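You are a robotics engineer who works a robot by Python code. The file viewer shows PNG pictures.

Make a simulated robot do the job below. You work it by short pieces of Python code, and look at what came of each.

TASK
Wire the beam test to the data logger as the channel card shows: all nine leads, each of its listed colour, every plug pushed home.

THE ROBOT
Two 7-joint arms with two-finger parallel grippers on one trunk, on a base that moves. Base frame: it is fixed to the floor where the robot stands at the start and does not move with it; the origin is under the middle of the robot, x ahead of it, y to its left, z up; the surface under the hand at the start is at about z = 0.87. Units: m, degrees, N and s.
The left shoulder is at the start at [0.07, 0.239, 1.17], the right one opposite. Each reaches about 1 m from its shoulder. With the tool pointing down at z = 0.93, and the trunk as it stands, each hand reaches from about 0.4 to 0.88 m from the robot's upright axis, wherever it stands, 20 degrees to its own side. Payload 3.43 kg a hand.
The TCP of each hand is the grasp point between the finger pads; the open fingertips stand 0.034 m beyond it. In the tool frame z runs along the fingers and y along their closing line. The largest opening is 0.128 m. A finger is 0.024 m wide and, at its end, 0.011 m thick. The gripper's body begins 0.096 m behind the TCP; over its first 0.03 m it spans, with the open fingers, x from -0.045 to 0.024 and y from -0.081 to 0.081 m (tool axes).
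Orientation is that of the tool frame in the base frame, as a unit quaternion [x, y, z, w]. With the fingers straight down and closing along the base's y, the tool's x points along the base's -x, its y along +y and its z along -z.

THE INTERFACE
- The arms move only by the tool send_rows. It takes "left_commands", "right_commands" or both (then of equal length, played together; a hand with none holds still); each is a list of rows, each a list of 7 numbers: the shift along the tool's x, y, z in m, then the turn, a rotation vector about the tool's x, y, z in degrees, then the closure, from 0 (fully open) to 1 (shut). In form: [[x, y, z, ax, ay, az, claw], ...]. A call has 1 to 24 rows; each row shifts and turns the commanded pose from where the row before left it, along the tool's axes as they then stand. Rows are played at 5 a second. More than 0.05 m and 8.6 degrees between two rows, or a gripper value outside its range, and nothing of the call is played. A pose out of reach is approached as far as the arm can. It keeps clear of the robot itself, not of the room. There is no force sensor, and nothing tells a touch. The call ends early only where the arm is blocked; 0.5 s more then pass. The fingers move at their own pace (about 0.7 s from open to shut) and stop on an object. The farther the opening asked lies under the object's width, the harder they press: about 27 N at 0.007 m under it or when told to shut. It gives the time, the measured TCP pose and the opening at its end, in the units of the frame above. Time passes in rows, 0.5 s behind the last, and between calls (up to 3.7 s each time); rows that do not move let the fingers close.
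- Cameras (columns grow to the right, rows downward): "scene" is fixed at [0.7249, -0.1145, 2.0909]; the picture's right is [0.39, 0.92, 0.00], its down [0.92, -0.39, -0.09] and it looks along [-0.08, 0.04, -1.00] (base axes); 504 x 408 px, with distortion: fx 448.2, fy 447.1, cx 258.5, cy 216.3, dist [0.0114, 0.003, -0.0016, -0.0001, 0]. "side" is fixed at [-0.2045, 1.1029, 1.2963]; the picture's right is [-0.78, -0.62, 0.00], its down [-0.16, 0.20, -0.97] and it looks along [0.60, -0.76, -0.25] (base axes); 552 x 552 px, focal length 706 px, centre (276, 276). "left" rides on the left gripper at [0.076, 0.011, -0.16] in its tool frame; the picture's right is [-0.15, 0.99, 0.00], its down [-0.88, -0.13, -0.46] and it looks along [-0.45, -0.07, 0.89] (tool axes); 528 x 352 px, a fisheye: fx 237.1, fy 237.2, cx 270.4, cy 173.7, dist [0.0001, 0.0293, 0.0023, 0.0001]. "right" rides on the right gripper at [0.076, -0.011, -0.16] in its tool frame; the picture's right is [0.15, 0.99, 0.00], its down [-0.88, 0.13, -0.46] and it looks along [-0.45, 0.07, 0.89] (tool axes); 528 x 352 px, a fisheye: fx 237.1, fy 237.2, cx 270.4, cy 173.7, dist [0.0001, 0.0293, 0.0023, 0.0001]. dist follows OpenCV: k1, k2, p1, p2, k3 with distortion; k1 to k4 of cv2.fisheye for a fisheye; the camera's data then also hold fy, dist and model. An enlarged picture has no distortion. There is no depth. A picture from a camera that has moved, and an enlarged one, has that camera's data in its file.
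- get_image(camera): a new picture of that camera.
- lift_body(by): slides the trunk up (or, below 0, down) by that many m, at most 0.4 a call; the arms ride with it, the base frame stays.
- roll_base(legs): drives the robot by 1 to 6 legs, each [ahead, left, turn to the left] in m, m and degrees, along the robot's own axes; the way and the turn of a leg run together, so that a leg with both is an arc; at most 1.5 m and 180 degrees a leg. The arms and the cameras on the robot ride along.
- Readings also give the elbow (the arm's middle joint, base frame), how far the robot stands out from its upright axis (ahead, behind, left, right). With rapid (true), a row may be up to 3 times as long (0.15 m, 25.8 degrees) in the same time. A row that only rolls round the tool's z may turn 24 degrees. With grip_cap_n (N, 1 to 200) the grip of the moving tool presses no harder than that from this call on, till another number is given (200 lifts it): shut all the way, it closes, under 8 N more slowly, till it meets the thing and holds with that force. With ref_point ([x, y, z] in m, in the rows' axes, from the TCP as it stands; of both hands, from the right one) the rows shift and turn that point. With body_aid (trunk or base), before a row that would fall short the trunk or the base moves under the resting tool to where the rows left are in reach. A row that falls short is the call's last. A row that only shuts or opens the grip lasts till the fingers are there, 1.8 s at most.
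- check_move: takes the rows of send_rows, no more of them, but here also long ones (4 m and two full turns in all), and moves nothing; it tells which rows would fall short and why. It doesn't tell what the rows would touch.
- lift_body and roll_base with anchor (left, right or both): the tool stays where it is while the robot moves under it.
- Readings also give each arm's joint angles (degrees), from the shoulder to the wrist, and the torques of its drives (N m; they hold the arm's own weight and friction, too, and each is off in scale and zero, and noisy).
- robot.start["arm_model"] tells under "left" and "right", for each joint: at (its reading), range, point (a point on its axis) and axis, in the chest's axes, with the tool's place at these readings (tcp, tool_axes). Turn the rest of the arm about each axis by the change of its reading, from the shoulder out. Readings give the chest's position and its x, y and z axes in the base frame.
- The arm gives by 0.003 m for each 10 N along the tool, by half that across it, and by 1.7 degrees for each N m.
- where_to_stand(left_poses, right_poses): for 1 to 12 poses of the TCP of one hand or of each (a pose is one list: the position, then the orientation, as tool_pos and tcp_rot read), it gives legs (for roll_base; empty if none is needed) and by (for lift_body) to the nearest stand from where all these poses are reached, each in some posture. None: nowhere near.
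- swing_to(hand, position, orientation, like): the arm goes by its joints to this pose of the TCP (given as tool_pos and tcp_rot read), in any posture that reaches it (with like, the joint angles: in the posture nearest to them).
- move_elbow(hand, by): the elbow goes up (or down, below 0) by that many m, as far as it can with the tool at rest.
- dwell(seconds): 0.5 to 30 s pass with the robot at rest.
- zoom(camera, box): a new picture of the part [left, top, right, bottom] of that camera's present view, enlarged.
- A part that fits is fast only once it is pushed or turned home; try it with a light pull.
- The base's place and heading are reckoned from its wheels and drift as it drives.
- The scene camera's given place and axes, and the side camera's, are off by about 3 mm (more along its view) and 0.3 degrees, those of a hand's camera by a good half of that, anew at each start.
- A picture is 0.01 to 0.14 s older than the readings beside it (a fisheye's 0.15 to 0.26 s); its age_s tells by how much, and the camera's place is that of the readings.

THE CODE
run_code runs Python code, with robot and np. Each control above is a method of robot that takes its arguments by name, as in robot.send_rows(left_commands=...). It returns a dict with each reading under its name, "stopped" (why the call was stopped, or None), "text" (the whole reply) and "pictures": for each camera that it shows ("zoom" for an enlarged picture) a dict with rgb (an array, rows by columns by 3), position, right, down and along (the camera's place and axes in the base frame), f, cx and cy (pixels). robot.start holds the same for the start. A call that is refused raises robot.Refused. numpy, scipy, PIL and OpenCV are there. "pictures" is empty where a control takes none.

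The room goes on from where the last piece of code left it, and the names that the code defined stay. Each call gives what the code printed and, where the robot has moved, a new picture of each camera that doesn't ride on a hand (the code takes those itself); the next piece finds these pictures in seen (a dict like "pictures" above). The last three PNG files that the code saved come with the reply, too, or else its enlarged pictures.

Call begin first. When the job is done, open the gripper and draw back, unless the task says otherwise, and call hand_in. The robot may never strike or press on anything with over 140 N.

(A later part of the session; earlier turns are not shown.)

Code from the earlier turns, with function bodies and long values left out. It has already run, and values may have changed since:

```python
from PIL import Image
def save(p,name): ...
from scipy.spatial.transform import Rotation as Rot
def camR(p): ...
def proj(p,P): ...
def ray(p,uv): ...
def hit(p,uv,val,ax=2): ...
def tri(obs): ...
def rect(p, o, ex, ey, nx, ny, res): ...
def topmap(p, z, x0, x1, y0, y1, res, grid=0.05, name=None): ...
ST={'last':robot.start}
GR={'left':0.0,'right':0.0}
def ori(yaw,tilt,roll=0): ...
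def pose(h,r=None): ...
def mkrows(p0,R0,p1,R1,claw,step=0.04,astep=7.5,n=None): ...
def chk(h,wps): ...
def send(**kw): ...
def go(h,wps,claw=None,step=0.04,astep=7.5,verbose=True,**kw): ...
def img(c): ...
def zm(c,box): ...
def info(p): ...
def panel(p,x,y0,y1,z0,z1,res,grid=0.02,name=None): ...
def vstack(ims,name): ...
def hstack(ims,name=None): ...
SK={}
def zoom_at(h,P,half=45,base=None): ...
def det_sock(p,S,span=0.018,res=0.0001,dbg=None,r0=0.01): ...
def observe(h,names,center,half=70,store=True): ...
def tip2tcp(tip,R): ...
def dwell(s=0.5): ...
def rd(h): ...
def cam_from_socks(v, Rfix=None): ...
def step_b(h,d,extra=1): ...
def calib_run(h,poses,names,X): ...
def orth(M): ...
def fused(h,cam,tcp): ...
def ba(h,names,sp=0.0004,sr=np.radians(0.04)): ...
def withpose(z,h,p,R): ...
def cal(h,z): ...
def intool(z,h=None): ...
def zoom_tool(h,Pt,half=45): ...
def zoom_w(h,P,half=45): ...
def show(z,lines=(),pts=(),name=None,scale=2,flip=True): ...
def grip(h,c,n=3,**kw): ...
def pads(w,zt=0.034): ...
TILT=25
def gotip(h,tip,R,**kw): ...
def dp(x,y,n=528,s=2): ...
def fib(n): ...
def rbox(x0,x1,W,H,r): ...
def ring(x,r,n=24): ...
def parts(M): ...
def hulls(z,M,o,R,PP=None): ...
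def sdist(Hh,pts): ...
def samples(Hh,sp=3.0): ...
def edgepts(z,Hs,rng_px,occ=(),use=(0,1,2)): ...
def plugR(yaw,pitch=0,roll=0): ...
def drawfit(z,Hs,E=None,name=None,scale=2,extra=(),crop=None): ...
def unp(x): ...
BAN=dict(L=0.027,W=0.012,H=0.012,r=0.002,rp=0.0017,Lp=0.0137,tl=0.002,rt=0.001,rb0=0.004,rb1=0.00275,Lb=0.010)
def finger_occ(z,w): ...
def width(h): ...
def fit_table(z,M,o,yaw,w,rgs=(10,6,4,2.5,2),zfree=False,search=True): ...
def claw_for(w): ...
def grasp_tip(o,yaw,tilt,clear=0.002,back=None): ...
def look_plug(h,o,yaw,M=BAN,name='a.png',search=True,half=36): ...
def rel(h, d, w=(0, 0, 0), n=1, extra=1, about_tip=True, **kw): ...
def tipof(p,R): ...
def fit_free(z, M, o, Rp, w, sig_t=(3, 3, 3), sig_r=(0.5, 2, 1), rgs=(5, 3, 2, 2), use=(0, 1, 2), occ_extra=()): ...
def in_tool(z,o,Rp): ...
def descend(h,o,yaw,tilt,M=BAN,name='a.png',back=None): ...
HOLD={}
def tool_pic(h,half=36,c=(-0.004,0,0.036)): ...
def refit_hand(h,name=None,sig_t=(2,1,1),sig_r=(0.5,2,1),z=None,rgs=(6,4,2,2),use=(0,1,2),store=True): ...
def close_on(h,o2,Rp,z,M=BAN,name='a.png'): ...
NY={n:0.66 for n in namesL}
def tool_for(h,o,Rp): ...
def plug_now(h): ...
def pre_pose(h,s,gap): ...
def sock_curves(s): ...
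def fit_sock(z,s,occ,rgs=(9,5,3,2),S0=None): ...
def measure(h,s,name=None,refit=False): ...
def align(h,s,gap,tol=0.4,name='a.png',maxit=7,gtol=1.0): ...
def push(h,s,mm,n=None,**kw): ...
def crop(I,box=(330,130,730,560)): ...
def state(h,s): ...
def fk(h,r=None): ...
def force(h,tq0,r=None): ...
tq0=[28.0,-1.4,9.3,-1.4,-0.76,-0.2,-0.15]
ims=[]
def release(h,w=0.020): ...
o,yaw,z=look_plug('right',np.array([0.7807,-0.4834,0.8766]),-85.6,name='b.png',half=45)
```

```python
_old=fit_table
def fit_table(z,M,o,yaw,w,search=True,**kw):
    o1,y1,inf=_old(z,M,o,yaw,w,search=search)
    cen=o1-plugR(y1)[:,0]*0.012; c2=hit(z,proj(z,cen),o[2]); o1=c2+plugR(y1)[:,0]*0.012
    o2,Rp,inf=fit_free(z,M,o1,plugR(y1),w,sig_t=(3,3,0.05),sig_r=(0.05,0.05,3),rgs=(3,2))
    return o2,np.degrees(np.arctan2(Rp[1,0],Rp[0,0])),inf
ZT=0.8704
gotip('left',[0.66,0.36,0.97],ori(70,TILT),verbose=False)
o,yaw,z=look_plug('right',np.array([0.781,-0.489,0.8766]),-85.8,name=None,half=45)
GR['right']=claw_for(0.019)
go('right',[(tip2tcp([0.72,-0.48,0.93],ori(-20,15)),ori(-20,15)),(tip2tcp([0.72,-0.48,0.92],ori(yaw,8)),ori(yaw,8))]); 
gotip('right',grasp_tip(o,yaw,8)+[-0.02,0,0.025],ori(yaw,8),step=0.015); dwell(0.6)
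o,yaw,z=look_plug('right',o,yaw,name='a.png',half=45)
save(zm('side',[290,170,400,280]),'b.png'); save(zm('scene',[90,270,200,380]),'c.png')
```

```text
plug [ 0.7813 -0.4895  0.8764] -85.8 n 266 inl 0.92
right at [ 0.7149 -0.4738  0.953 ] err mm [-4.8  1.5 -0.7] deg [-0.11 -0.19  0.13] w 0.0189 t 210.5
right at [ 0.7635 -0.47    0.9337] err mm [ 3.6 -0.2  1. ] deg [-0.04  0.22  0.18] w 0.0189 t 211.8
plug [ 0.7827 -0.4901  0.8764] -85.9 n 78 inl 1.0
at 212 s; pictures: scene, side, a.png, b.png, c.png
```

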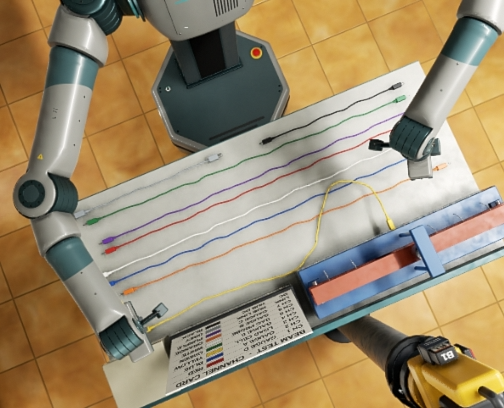

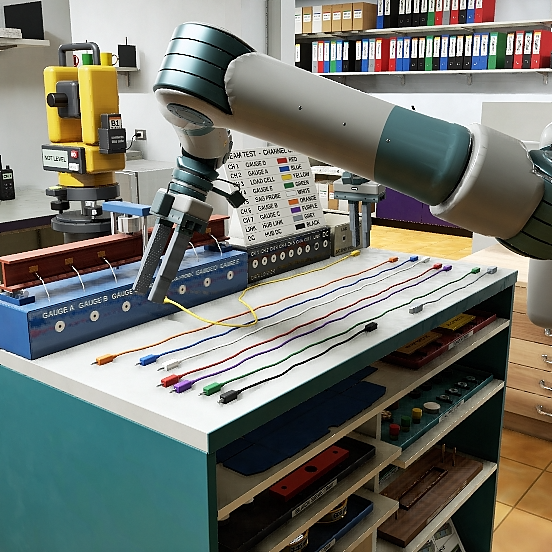

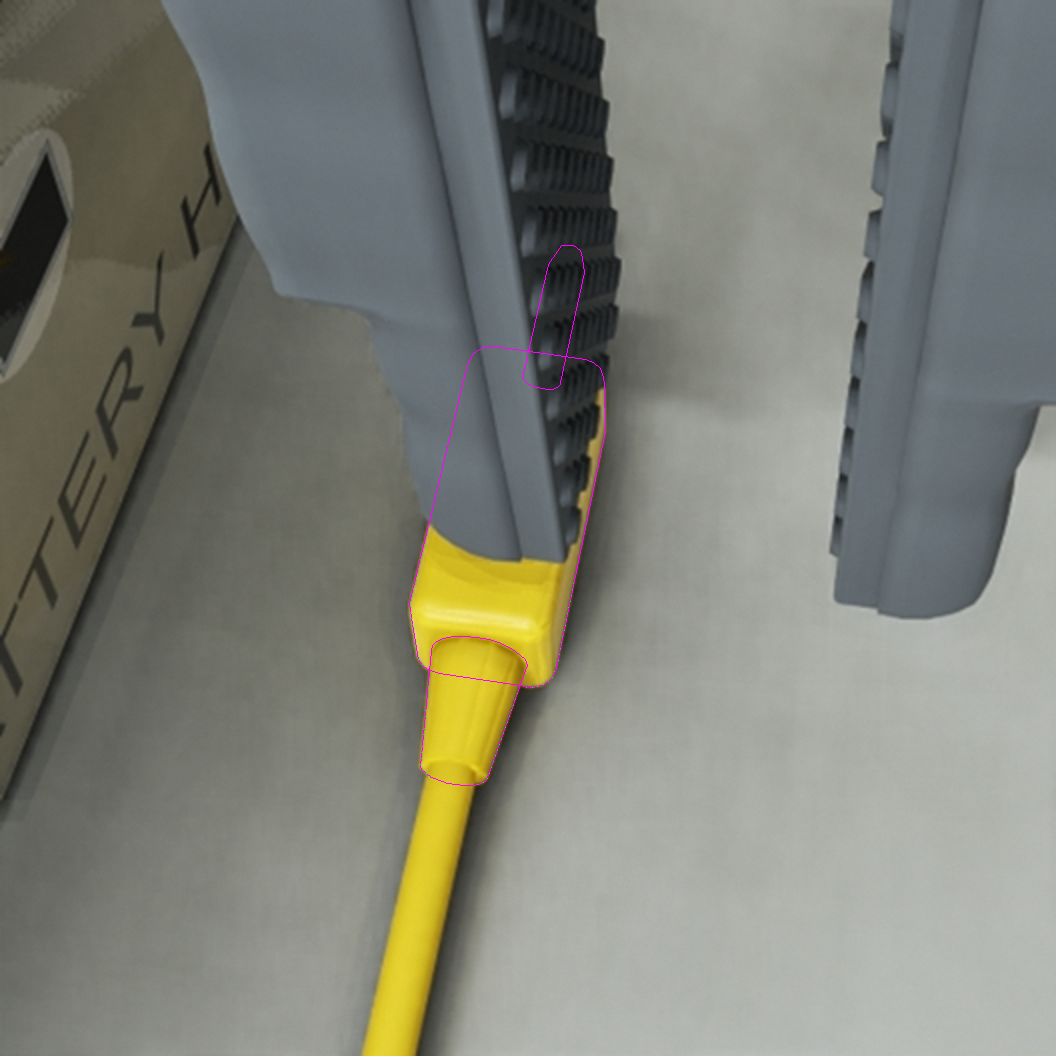

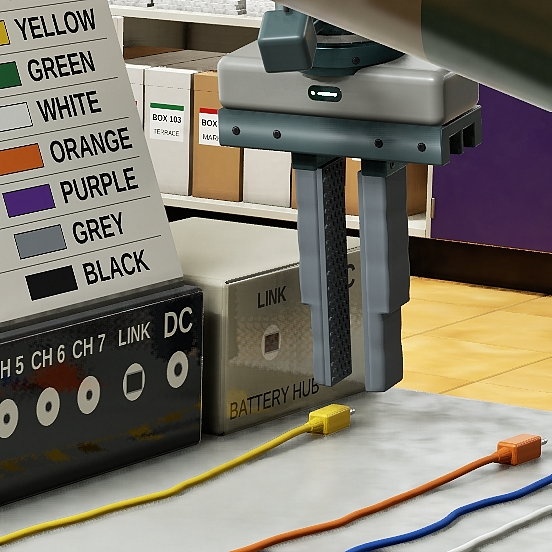

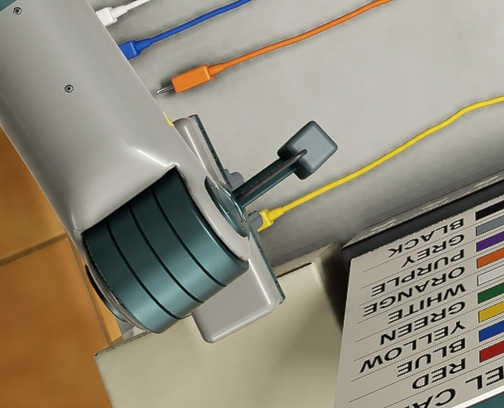

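```python
t=grasp_tip(o,yaw,8)+[-0.002,0,0.02]
rel('right',t-tipof(*pose('right')),n=4); dwell(0.5); print(tipof(*pose('right')),t)
o,yaw,z=look_plug('right',o,yaw,name='b.png',search=False)
o2,Rp,z=descend('right',o,yaw,8)
save(zm('side',[300,190,392,282]),'c.png')
```

```text
[ 0.7786 -0.4747  0.8936] [ 0.7796 -0.4752  0.8941]
plug [ 0.7831 -0.4894  0.8764] -85.9 n 316 inl 0.95
  err along,side,up [-0.5  2.4 -5.2] plug z 0.8761 inl 0.71 219
  err along,side,up [-0.5 -0.1 -0.4] plug z 0.8762 inl 0.97 330
at 217 s; pictures: scene, side, b.png, a.png, c.png
```

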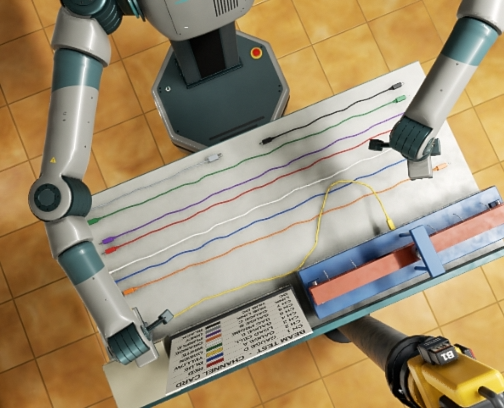

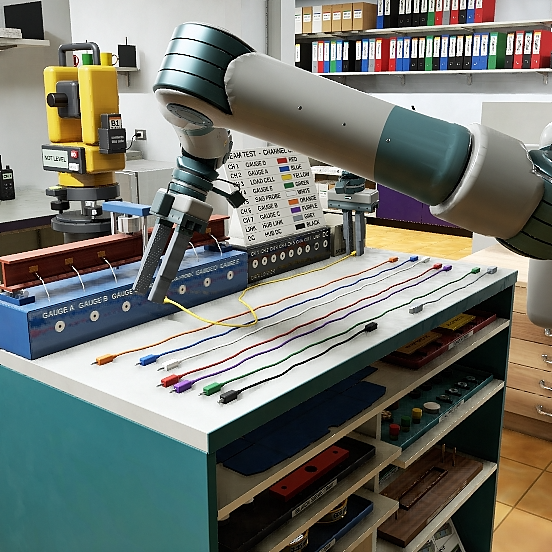

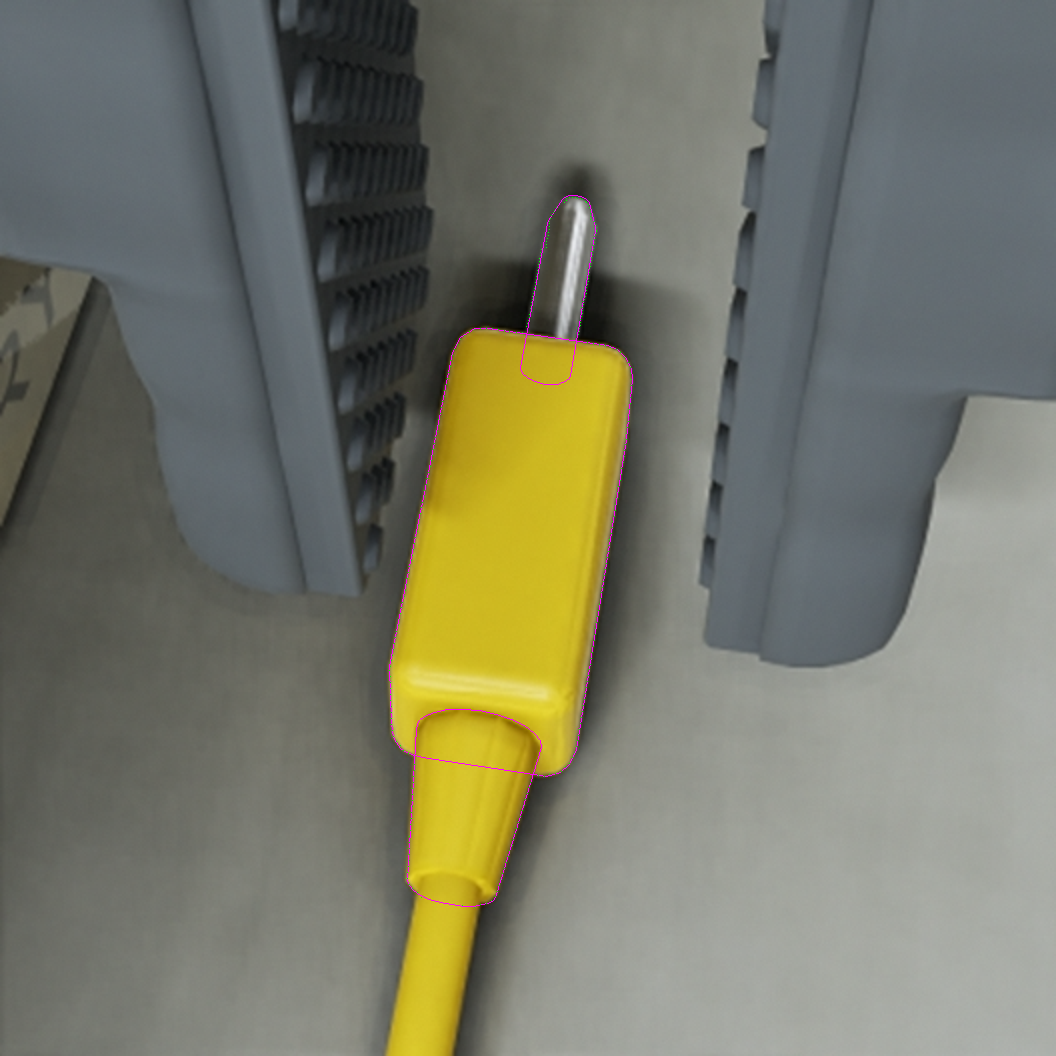

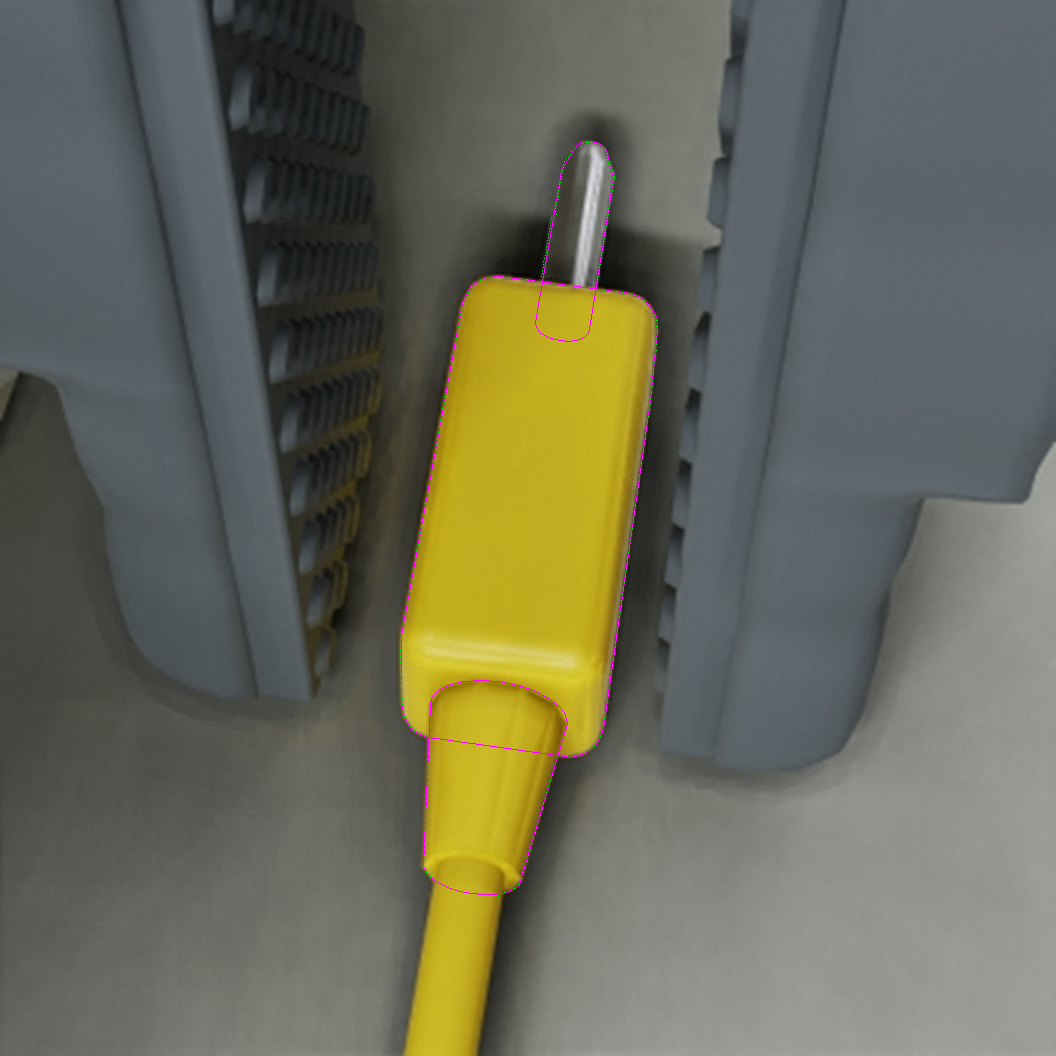

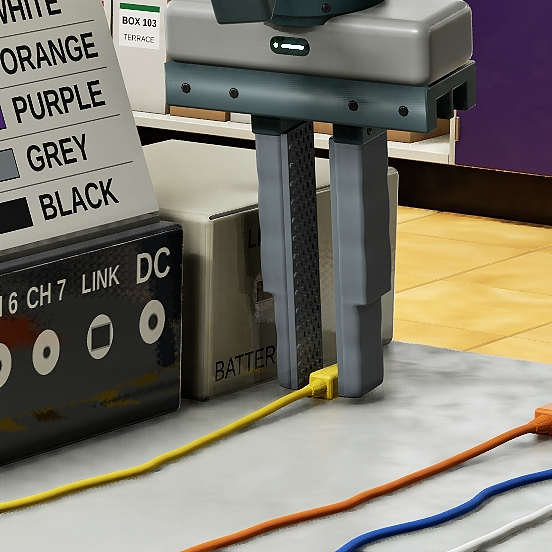

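```python
close_on('right',o2,Rp,z,name=None)
rel('right',[-0.01,0,0.03],n=3,extra=0); rel('right',[-0.05,0,0.02],n=3); dwell(0.5)
refit_hand('right','b.png',sig_t=(0.7,0.5,0.3),sig_r=(0.3,0.5,0.5))
go('right',[tool_for('right',[0.70,-0.42,0.935],plugR(-60)),tool_for('right',[0.68,-0.28,0.935],plugR(-20)),tool_for('right',[0.70,-0.17,0.93],plugR(0)),pre_pose('right','CH3',0.015)],step=0.02,astep=5); dwell(1.0)
e,inf,z=measure('right','CH3','a.png')
```

```text
width 0.0109
  in hand o [-14.9   0.4  33.5] dx [ 0.13  0.44  0.74  0.12 -0.36 -0.56] sd [0.2  0.02 0.3  0.47 0.29 0.04] ypr [-86.7   0.1   0.2] inl 0.81 171
  in hand o [-14.8   0.5  33.6] dx [-0.12  0.11 -0.12 -0.    0.52  0.26] sd [0.15 0.02 0.22 0.29 0.25 0.04] ypr [-86.5  -0.4   0.2] inl 0.89 170
right at [ 0.7654 -0.1662  0.9452] err mm [-0.7  0.8 -0.8] deg [0.2  0.04 0.07] w 0.0109 t 228.9
  gap,dy,dz [15.78 -1.81  1.36] ypr [0.2 0.1 0.1] sock off [-0.17  0.73 -1.08] [22, 3] 0.96
at 230 s; pictures: scene, side, b.png, a.png
```

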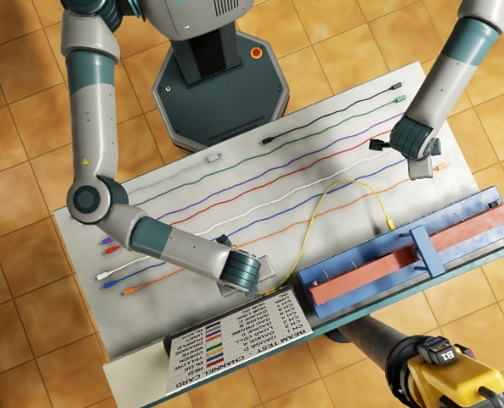

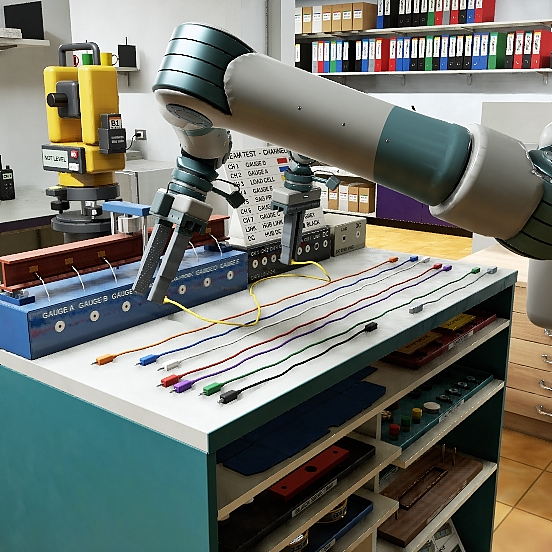

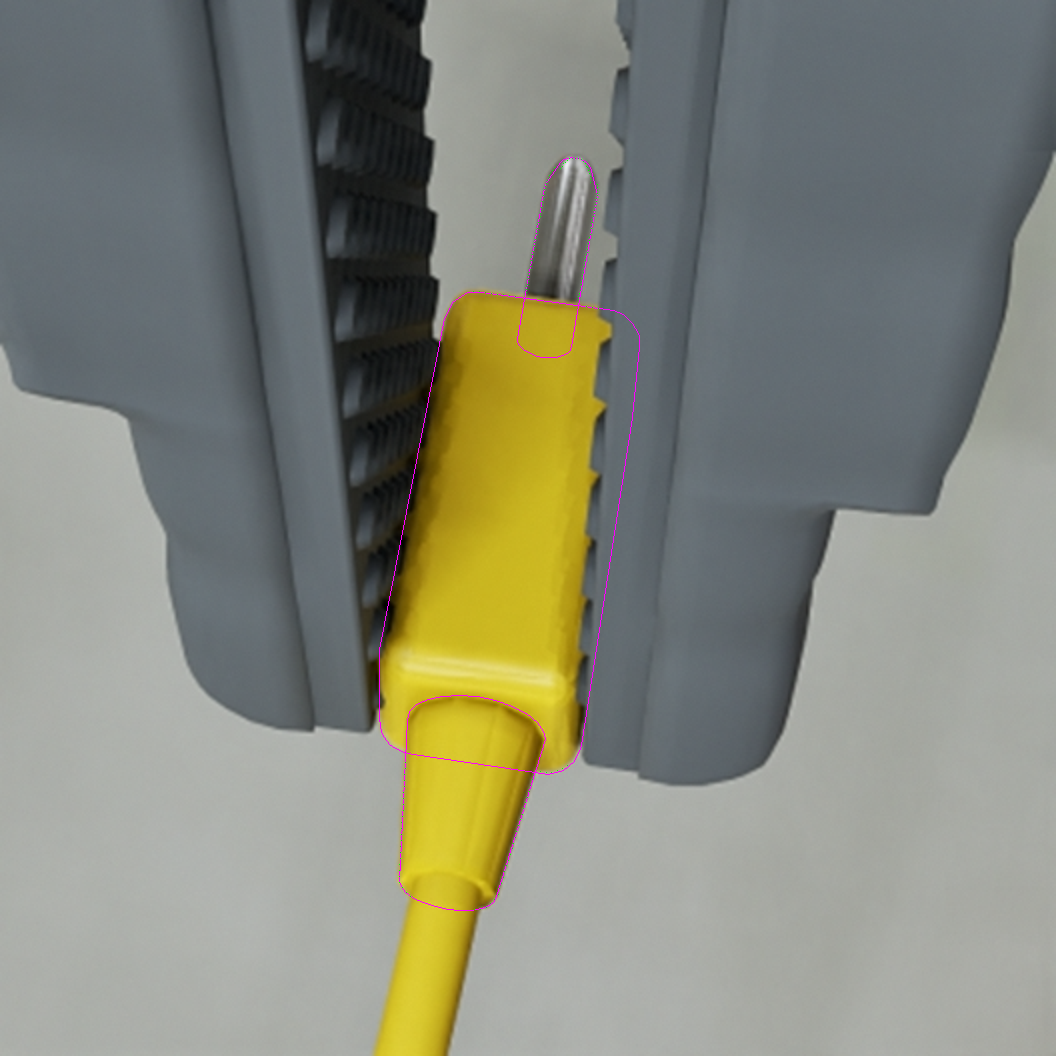

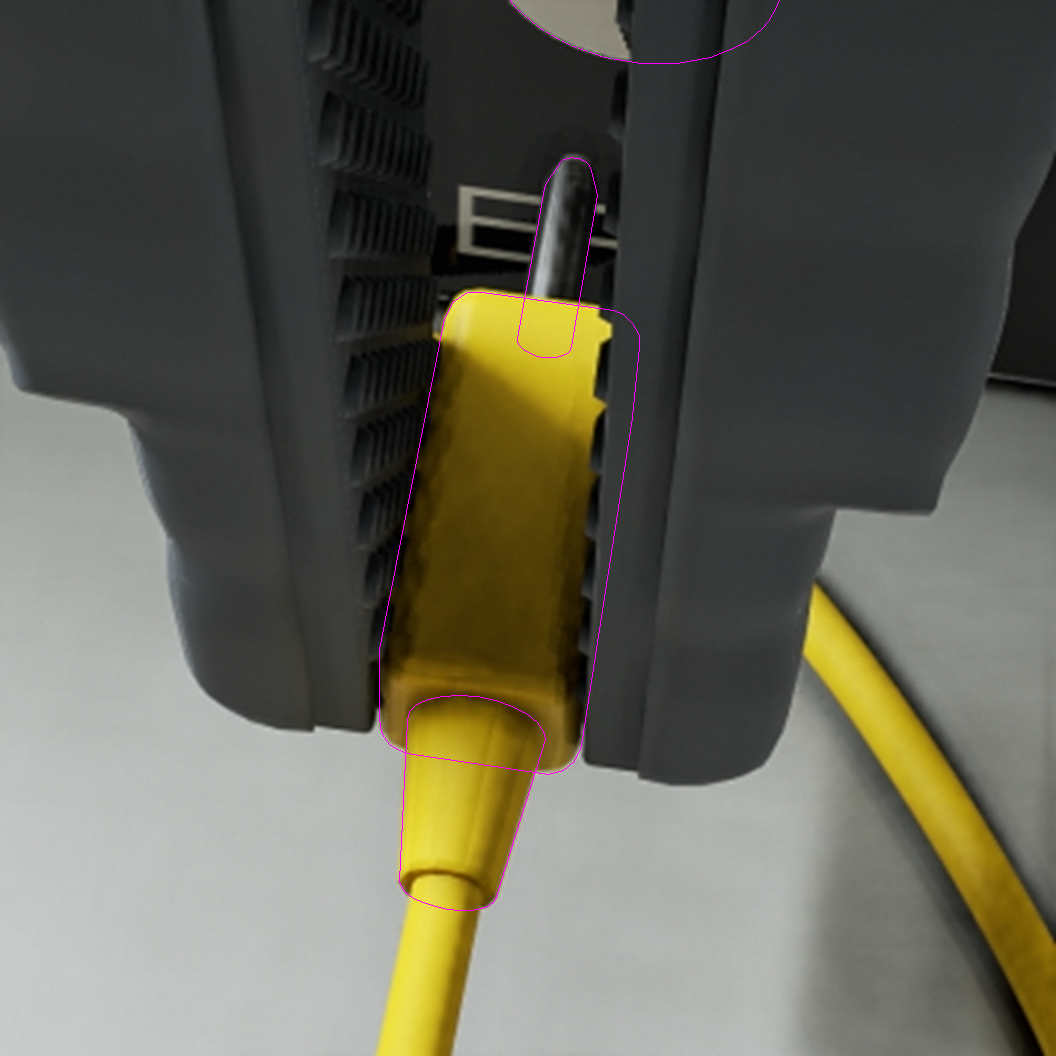

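```python
def tool_pic(h,half=38,c=None):
    if c is None: c=HOLD[h]['o']-HOLD[h]['R'][:,0]*0.002 if h in HOLD else (-0.004,0,0.036)
    return zoom_tool(h,c,half)
def crop(I,box=(328,228,728,658)): return I.crop(box)
rel('right',[0.008,-0.0015,0.0005],n=2); dwell(0.6)
print(align('right','CH3',3.5))
save(zm('side',[240,215,332,307]),'b.png')
p=img('right'); Image.fromarray(p['rgb'][::-1,::-1]).resize((1056,704),Image.BICUBIC).save('c.png')
```

```text
gap,dy,dz [ 8.44 -0.89 -0.96] ypr [ 0.2 -0.   0.1] sock off [-0.05  1.6  -0.11] [51, 53] 0.81
  gap,dy,dz [ 4.49 -0.26 -1.76] ypr [0.2 0.  0.1] sock off [-0.32 -0.65 -0.54] [39, 67] 0.91
  gap,dy,dz [3.72 0.14 0.24] ypr [0.2 0.1 0.2] sock off [ 0.18  0.04 -0.57] [40, 76] 0.9
True
at 234 s; pictures: scene, side, a.png, b.png, c.png
```

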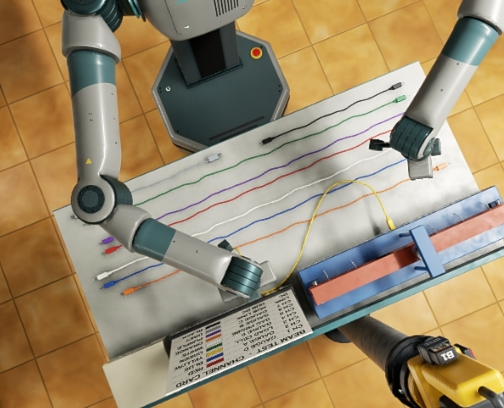

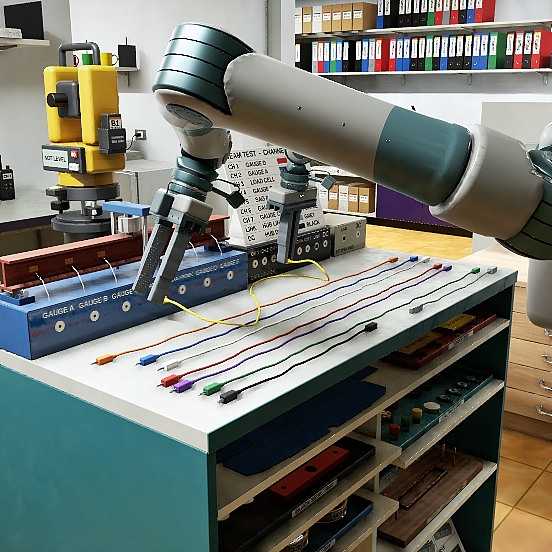

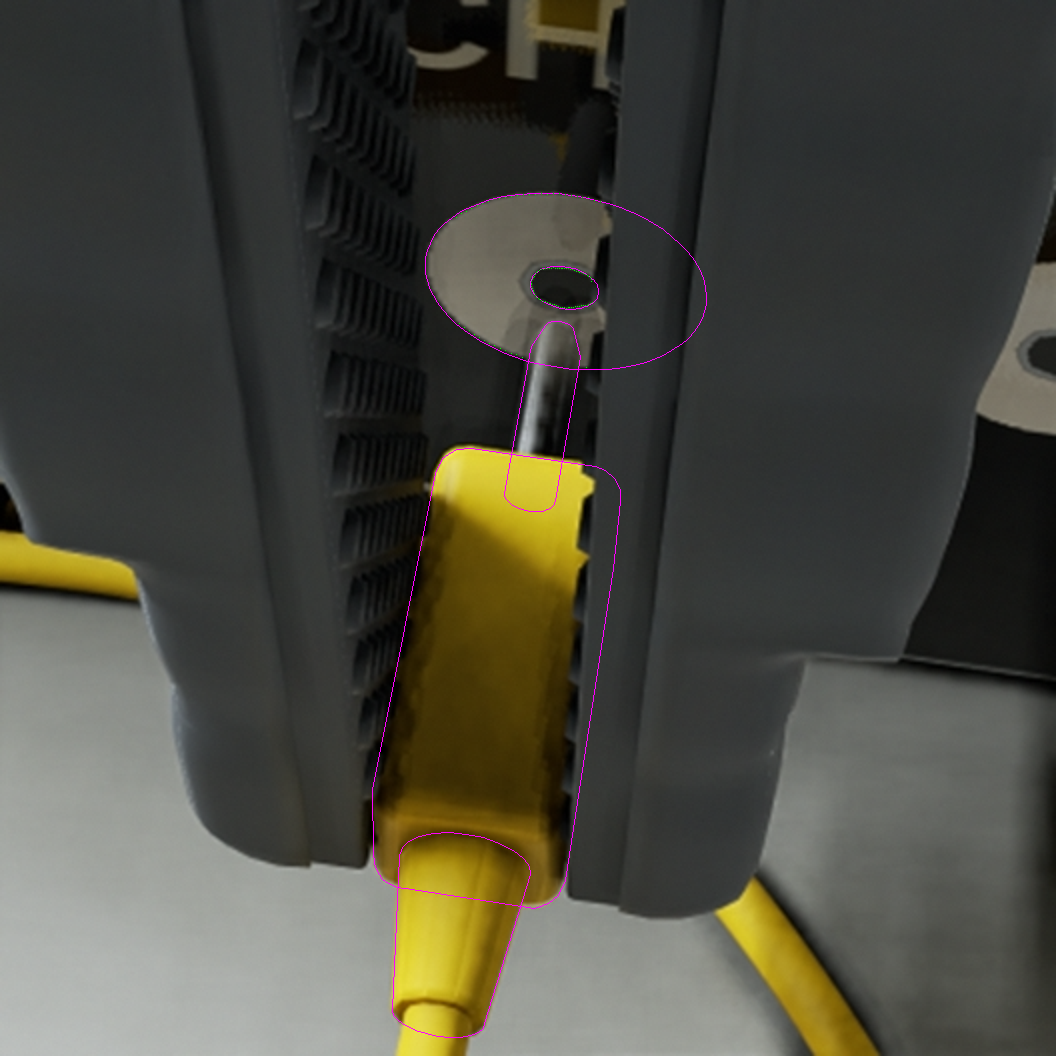

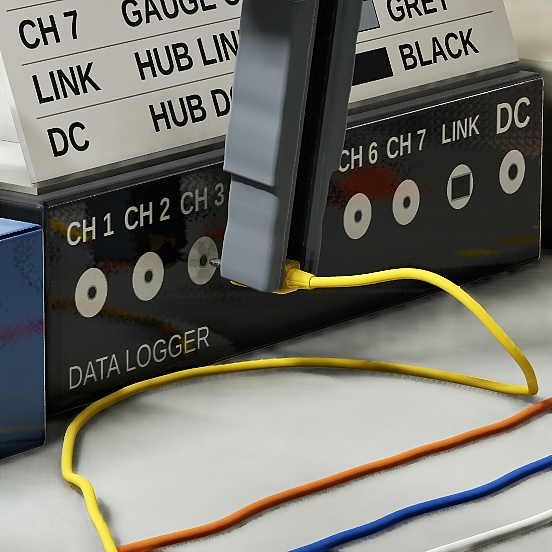

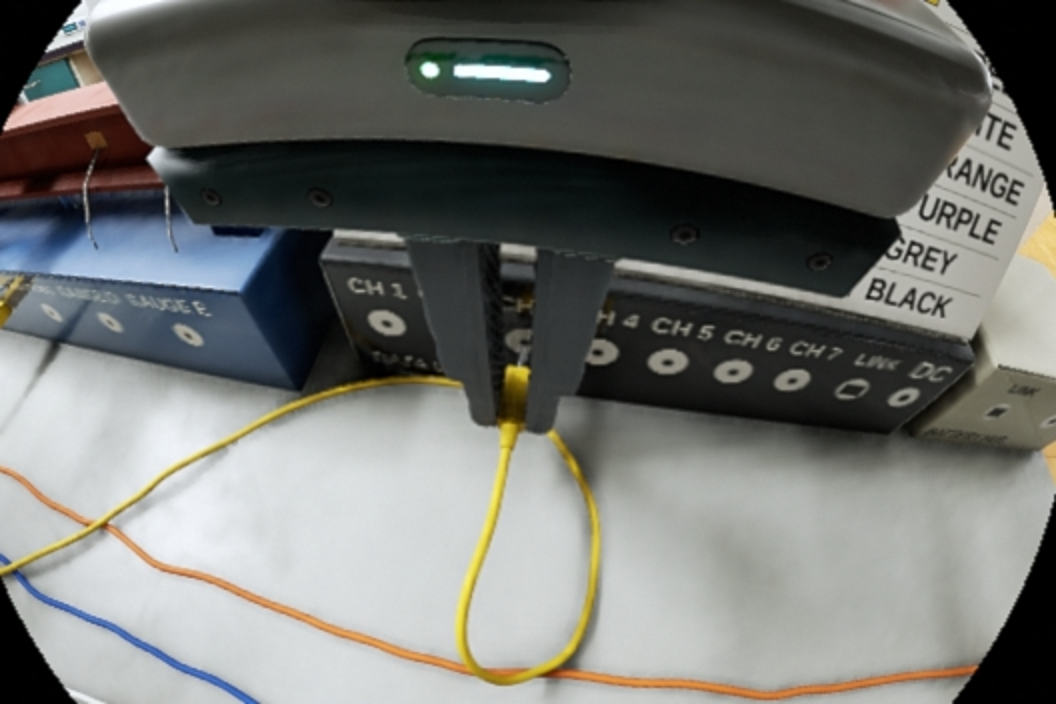

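```python
def tq(h): return np.array(ST['last'][h+'_joint torques'])
def insert(h,s,name='a.png',fmax=17,over_max=9.5):
    Lp=HOLD[h]['M']['Lp']*1000
    I,e,z=state_q(h,s); g0=e[0]; t0=tq(h); cmd=0; ims=[]; log=[]
    def stp(mm):
        nonlocal cmd
        push(h,s,mm); cmd+=mm; I,e,z=state_q(h,s); F=force(h,t0); ims.append(crop(I))
        print('  cmd %.1f gap %.1f lag %.1f dy %.1f dz %.1f F'%(cmd,e[0],e[0]-(g0-cmd),e[1],e[2]),F); return e,F
    e,F=stp(g0-Lp+2); e,F=stp(3)
    ok=e[0]<Lp-1.8
    if ok:
        home=False
        for k in range(10):
            lag=e[0]-(g0-cmd)
            if e[0]<0.6 and lag>6.5: home=True; break
            if F[0]>fmax or lag>over_max+1: break
            e,F=stp(5 if (g0-cmd)>-1 else 2.5)
        ok=home
    INS[h]=dict(lag=e[0]-(g0-cmd),t0=t0,g0=g0,cmd=cmd)
    sel=[ims[0],ims[1]]+ims[2:][-2:]
    hstack(sel,name); print('HOME' if ok else 'NOT HOME'); return ok
INS={}
def state_q(h,s):
    z=tool_pic(h); H=HOLD[h]; p,R=z['tool']; o=p+R@H['o']; Rp=R@H['R']
    e=plugR(NY[s]).T@(SK[s]-o)*1000; C=sock_curves(s); Hs=hulls(z,H['M'],o,Rp)
    return drawfit(z,Hs[:1],None,None,extra=[(SK[s]+np.vstack([C[0],C[0][:1]])@plugR(NY[s]).T,(0,255,255))]),e,z
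ok=insert('right','CH3')
```

```text
cmd 5.7 gap 12.7 lag 1.0 dy -0.4 dz -1.0 F [ 0.  0. -0.]
  cmd 8.7 gap 10.8 lag 2.1 dy 0.1 dz -0.2 F [ 3.  -2.1  0.1]
  cmd 13.7 gap 6.2 lag 2.5 dy -0.7 dz 0.6 F [ 4.6 -1.8 -1.8]
  cmd 18.7 gap 4.0 lag 5.3 dy -0.3 dz -0.1 F [10.8 -3.4  0.2]
  cmd 21.2 gap -0.8 lag 3.0 dy -0.7 dz 0.0 F [ 8.4 -2.3  0.6]
  cmd 23.7 gap -0.4 lag 5.9 dy 0.1 dz 0.3 F [12.8 -3.1 -1.6]
  cmd 26.2 gap -1.5 lag 7.3 dy -0.5 dz -0.1 F [20.9 -5.  -1. ]
HOME
at 243 s; pictures: scene, side, a.png
```

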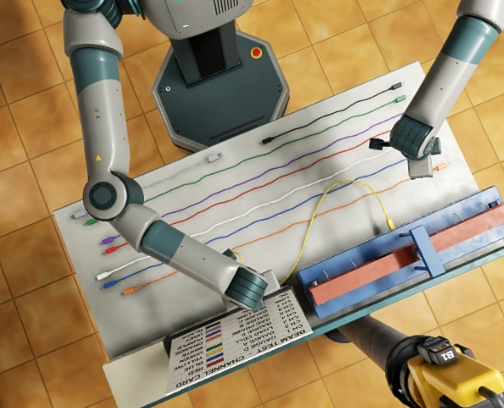

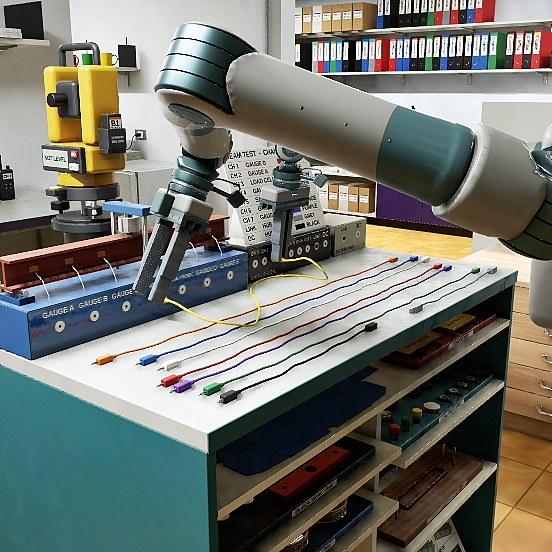

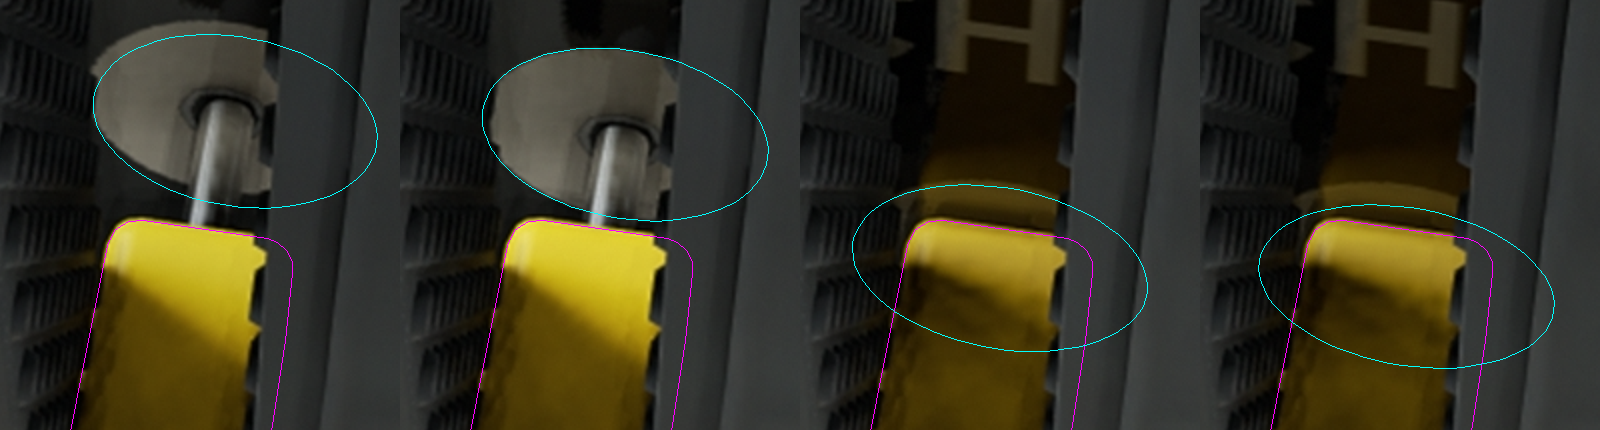

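```python
def finish(h,s,w=0.019):
    I=INS[h]; push(h,s,-(I['lag']+1.0)); _,e,z=state_q(h,s); F=force(h,I['t0']); print('  light pull: gap %.1f F'%e[0],F)
    if e[0]>1.0: print('came out?'); return False
    push(h,s,1.5); M=HOLD[h]['M']
    grip(h,claw_for(M['W']+0.007),4); dwell(0.5)
    rel(h,[-0.006,0,0.025],n=3,extra=0); rel(h,[-0.02,0,0.03],n=2); HOLD.pop(h,None); return True
def check_seat(h,s,M=BAN,name='b.png',half=36):
    dwell(0.5); z=zoom_w(h,SK[s]-[0.012,0,0],half); C=sock_curves(s)
    I=drawfit(z,hulls(z,M,SK[s],plugR(NY[s]))[::2],None,name,extra=[(SK[s]+np.vstack([C[0],C[0][:1]])@plugR(NY[s]).T,(0,255,255))]); return I
def overview(name='c.png'):
    a=zm('scene',[40,50,504,408]); topmap(a,0.873,0.36,0.86,-0.62,0.54,0.001,name=name)
print(finish('right','CH3'))
grip('right',claw_for(0.06),2)
gotip('right',[0.75,-0.19,0.975],ori(30,20)); check_seat('right','CH3')
gotip('right',[0.68,-0.40,0.97],ori(-70,TILT)); overview()
```

```text
light pull: gap -0.3 F [-0.2  0.3 -2.4]
True
right at [ 0.7384 -0.1983  1.0071] err mm [-1.5 -2.5  0.2] deg [ 0.21 -0.47  0.27] w 0.0604 t 251.8
right at [ 0.6744 -0.3867  1.0005] err mm [-0.7 -0.2 -0.3] deg [0.44 0.45 0.12] w 0.0604 t 255.6
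at 256 s; pictures: scene, side, b.png, c.png
```

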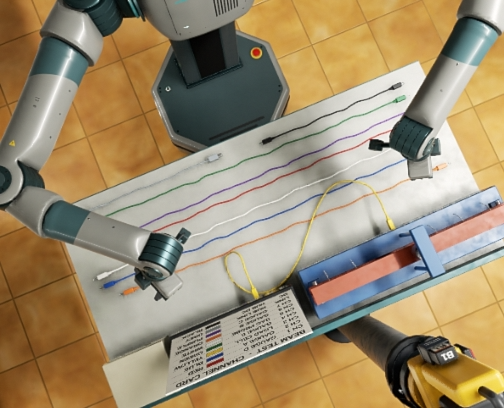

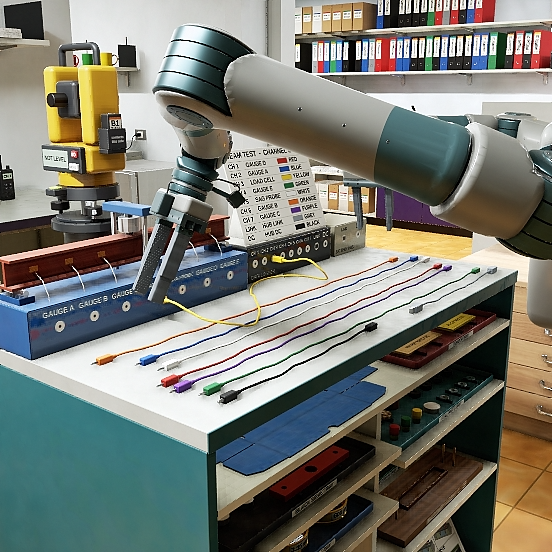

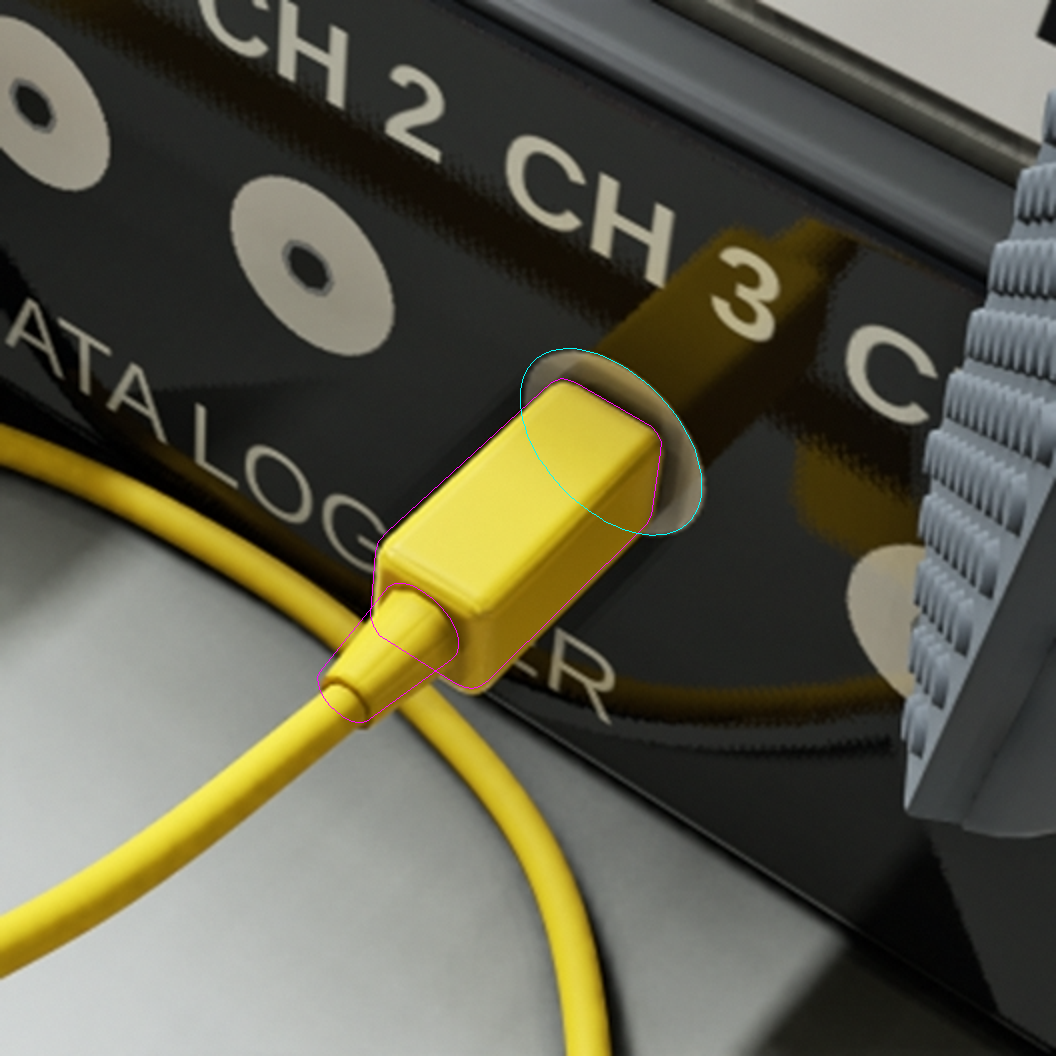

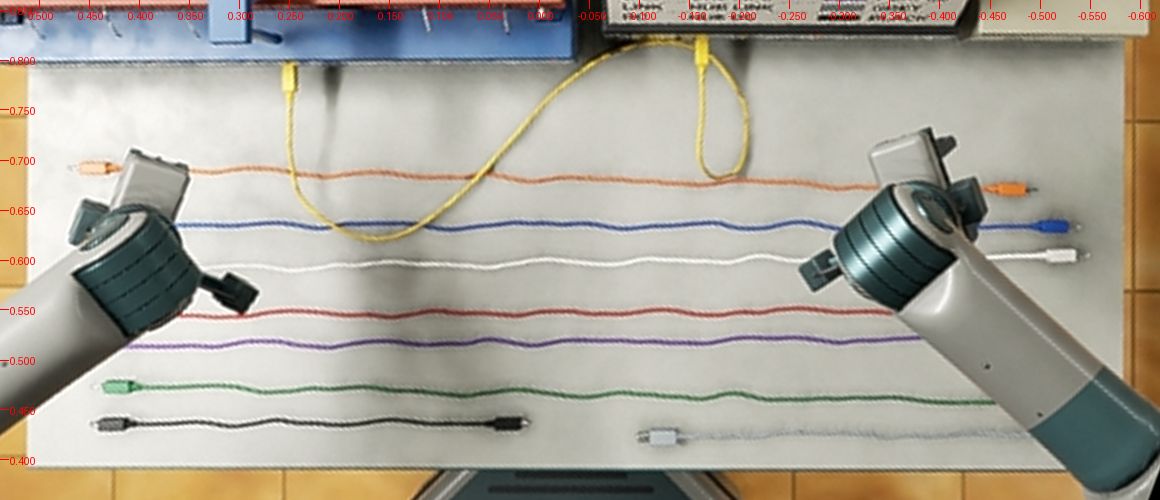

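```python
def small(fn,s=528): return Image.open(fn).resize((s,s),Image.LANCZOS)
def hover(h,o,yaw,tilt=TILT,M=BAN,via=()):
    o=np.array([o[0],o[1],ZT+M['H']/2]); GR[h]=claw_for(0.036); R=ori(yaw,tilt)
    t=grasp_tip(o,yaw,tilt)
    go(h,list(via)+[(tip2tcp(t+[0,0,0.06],R),R),(tip2tcp(t+[0,0,0.035],R),R)],step=0.03,verbose=False); dwell(0.6)
    o,yaw,z=look_plug(h,o,yaw,M,name='t1.png',half=40)
    uv=proj(z,o-plugR(yaw)[:,0]*0.013+[0,0,M['H']/2]).round().astype(int); print('  top colour',z['rgb'][uv[1]-4:uv[1]+5,uv[0]-4:uv[0]+5].mean((0,1)).round())
    return o,yaw
def pick(h,o,yaw,tilt=TILT,M=BAN,via=(),dohover=True,back=None,wopen=0.009):
    if dohover: o,yaw=hover(h,o,yaw,tilt,M,via)
    GR[h]=claw_for(M['W']+wopen); R=ori(yaw,tilt)
    gotip(h,grasp_tip(o,yaw,tilt,back=back)+[0,0,0.018],R,step=0.008,astep=2.5,verbose=False); dwell(0.6)
    z=zoom_tool(h,[0,0,0.04],38)
    o1,Rp,inf=fit_free(z,M,o,plugR(yaw),width(h),sig_t=(3,3,0.1),sig_r=(0.1,0.1,3),rgs=(12,8,5,3,2)); yaw=np.degrees(np.arctan2(Rp[1,0],Rp[0,0]))
    print('  2nd look',o1,round(yaw,1),'inl',round(inf['inl'],2),inf['n'])
    if inf['inl']<0.75: drawfit(z,inf['H'],inf['E'],'t2.png'); hstack([small('t1.png'),small('t2.png')],'a.png'); raise Exception('poor fit above the plug')
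    e=grasp_tip(o1,yaw,tilt,back=back)+[0,0,0.018]-tipof(*z['tool'])
    if abs((Rp.T@e)[1])>0.0015: rel(h,e*[1,1,0]); dwell(0.5)
    o2,Rp,z,ok=descend2(h,o1,yaw,tilt,M,back)
    if not ok: hstack([small('t1.png'),small('t2.png')],'a.png'); raise Exception('descend not ok')
    close_on2(h,o2,Rp,z,M)
    if not(M['W']-0.003<width(h)<M['W']+0.001): raise Exception('bad width')
    rel(h,[0,0,0.04],n=3); dwell(0.5)
    z,inf=refit_hand(h,'t3.png',sig_t=(0.7,0.5,0.25),sig_r=(0.3,0.5,0.5))
    hstack([small('t1.png'),small('t2.png'),small('t3.png')],'a.png')
    if inf['inl']<0.7: raise Exception('poor in-hand fit')
def descend2(h,o,yaw,tilt,M,back):
    rel(h,[0,0,grasp_tip(o,yaw,tilt)[2]+0.005-tipof(*pose(h))[2]],n=3); dwell(0.5); ok=False
    for it in range(5):
        z=zoom_tool(h,[-0.004,0,0.036],38)
        o2,Rp,inf=fit_free(z,M,o,plugR(yaw),width(h),sig_t=(3,3,0.35),sig_r=(0.1,0.1,3),rgs=(12,8,5,3,2))
        yaw2=np.degrees(np.arctan2(Rp[1,0],Rp[0,0]))
        t=grasp_tip(o2,yaw2,tilt,back=back); t[2]+=o2[2]-(ZT+M['H']/2)
        e=t-tipof(*z['tool']); el=Rp.T@e*1000
        print('  err along,side,up',np.round(el,1),'plug z',round(o2[2],4),'inl',round(inf['inl'],2),inf['n'])
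        if inf['inl']<0.65: break
        if abs(el[0])<1.2 and abs(el[1])<1.3 and -0.8<el[2]<1.0: ok=True; break
        if it<4: rel(h,e*0.9,n=2); dwell(0.5)
    drawfit(z,inf['H'],inf['E'],'t2.png'); return o2,Rp,z,ok
YB={'left':-0.0004,'right':0.0005}
def close_on2(h,o2,Rp,z,M):
    ot,Rt=in_tool(z,o2,Rp); ot[1]=YB[h]
    xa=Rt[:,0].copy(); xa[1]=0; xa/=np.linalg.norm(xa); ya=np.array([0,1.,0]); Rt=np.stack([xa,ya,np.cross(xa,ya)],1)
    HOLD[h]=dict(o=ot,R=Rt,M=M)
    grip(h,claw_for(M['W']+0.002),2); grip(h,1.0,4); dwell(0.5); print('  width',width(h))
    return refit_hand(h,None,sig_t=(1,0.5,0.25),sig_r=(0.3,0.5,0.7))
def carry(h,s,wps,name='b.png'):
    go(h,[tool_for(h,p,plugR(y)) for p,y in wps]+[pre_pose(h,s,0.030),pre_pose(h,s,0.010)],step=0.02,astep=5,verbose=False); dwell(0.8)
    o,Rp=plug_now(h); tgt=SK[s]-plugR(NY[s])[:,0]*(HOLD[h]['M']['Lp']+0.007)
    w=np.degrees(Rot.from_matrix(plugR(NY[s])@Rp.T).as_rotvec())
    rel(h,tgt-o,w=w if np.abs(w).max()>0.6 else (0,0,0),n=2); dwell(0.6)
    ok=align(h,s,3.5,name=name); print('aligned',ok); return ok
pick('left',[0.685,0.4476],91)
carry('left','B',[([0.68,0.42,0.935],60),([0.70,0.385,0.93],5)])
```

```text
plug [0.6849 0.4489 0.8764] 88.9 n 225 inl 0.97
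  top colour [255. 225. 182.]
  2nd look [0.6856 0.4485 0.8763] 88.8 inl 0.97 248
  err along,side,up [-0.1  0.9 -7.4] plug z 0.876 inl 0.98 248
  err along,side,up [ 1.1  0.3 -0.2] plug z 0.8762 inl 0.97 245
  width 0.0108
  in hand o [-14.4  -0.4  42. ] dx [ 0.35  0.04  0.09 -0.   -0.15 -0.04] sd [0.26 0.03 0.22 0.29 0.17 0.05] ypr [89.   0.1 -0.1] inl 0.98 106
  in hand o [-14.4  -0.4  42. ] dx [0.01 0.   0.03 0.02 0.07 0.01] sd [0.25 0.02 0.21 0.29 0.18 0.05] ypr [89.   0.1 -0.1] inl 0.99 106
  gap,dy,dz [ 8.44 -0.32  0.03] ypr [-0.4  0.1  0.4] sock off [ 0.4   0.42 -0.47] [38, 74] 0.97
  gap,dy,dz [2.96 0.2  1.32] ypr [-0.4  0.1  0.4] sock off [ 0.68  0.4  -0.57] [36, 63] 0.95
  gap,dy,dz [3.32 0.53 0.35] ypr [-0.4  0.1  0.3] sock off [-0.26  0.24 -0.68] [35, 49] 0.91
  gap,dy,dz [3.37 0.51 0.36] ypr [-0.4  0.1  0.3] sock off [-0.29  0.19 -0.65] [35, 50] 0.91
  gap,dy,dz [ 3.55 -0.1  -0.78] ypr [-0.4  0.1  0.4] sock off [ 0.02 -0.3  -0.48] [28, 57] 0.97
  gap,dy,dz [ 2.96 -0.72 -0.24] ypr [-0.4  0.1  0.4] sock off [-0.06  0.07 -0.59] [26, 68] 0.98
  gap,dy,dz [ 3.47  0.2  -1.42] ypr [-0.4  0.1  0.3] sock off [ 0.12 -1.15 -0.65] [26, 46] 0.95
aligned False
at 282 s; pictures: scene, side, t3.png, a.png, b.png
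```

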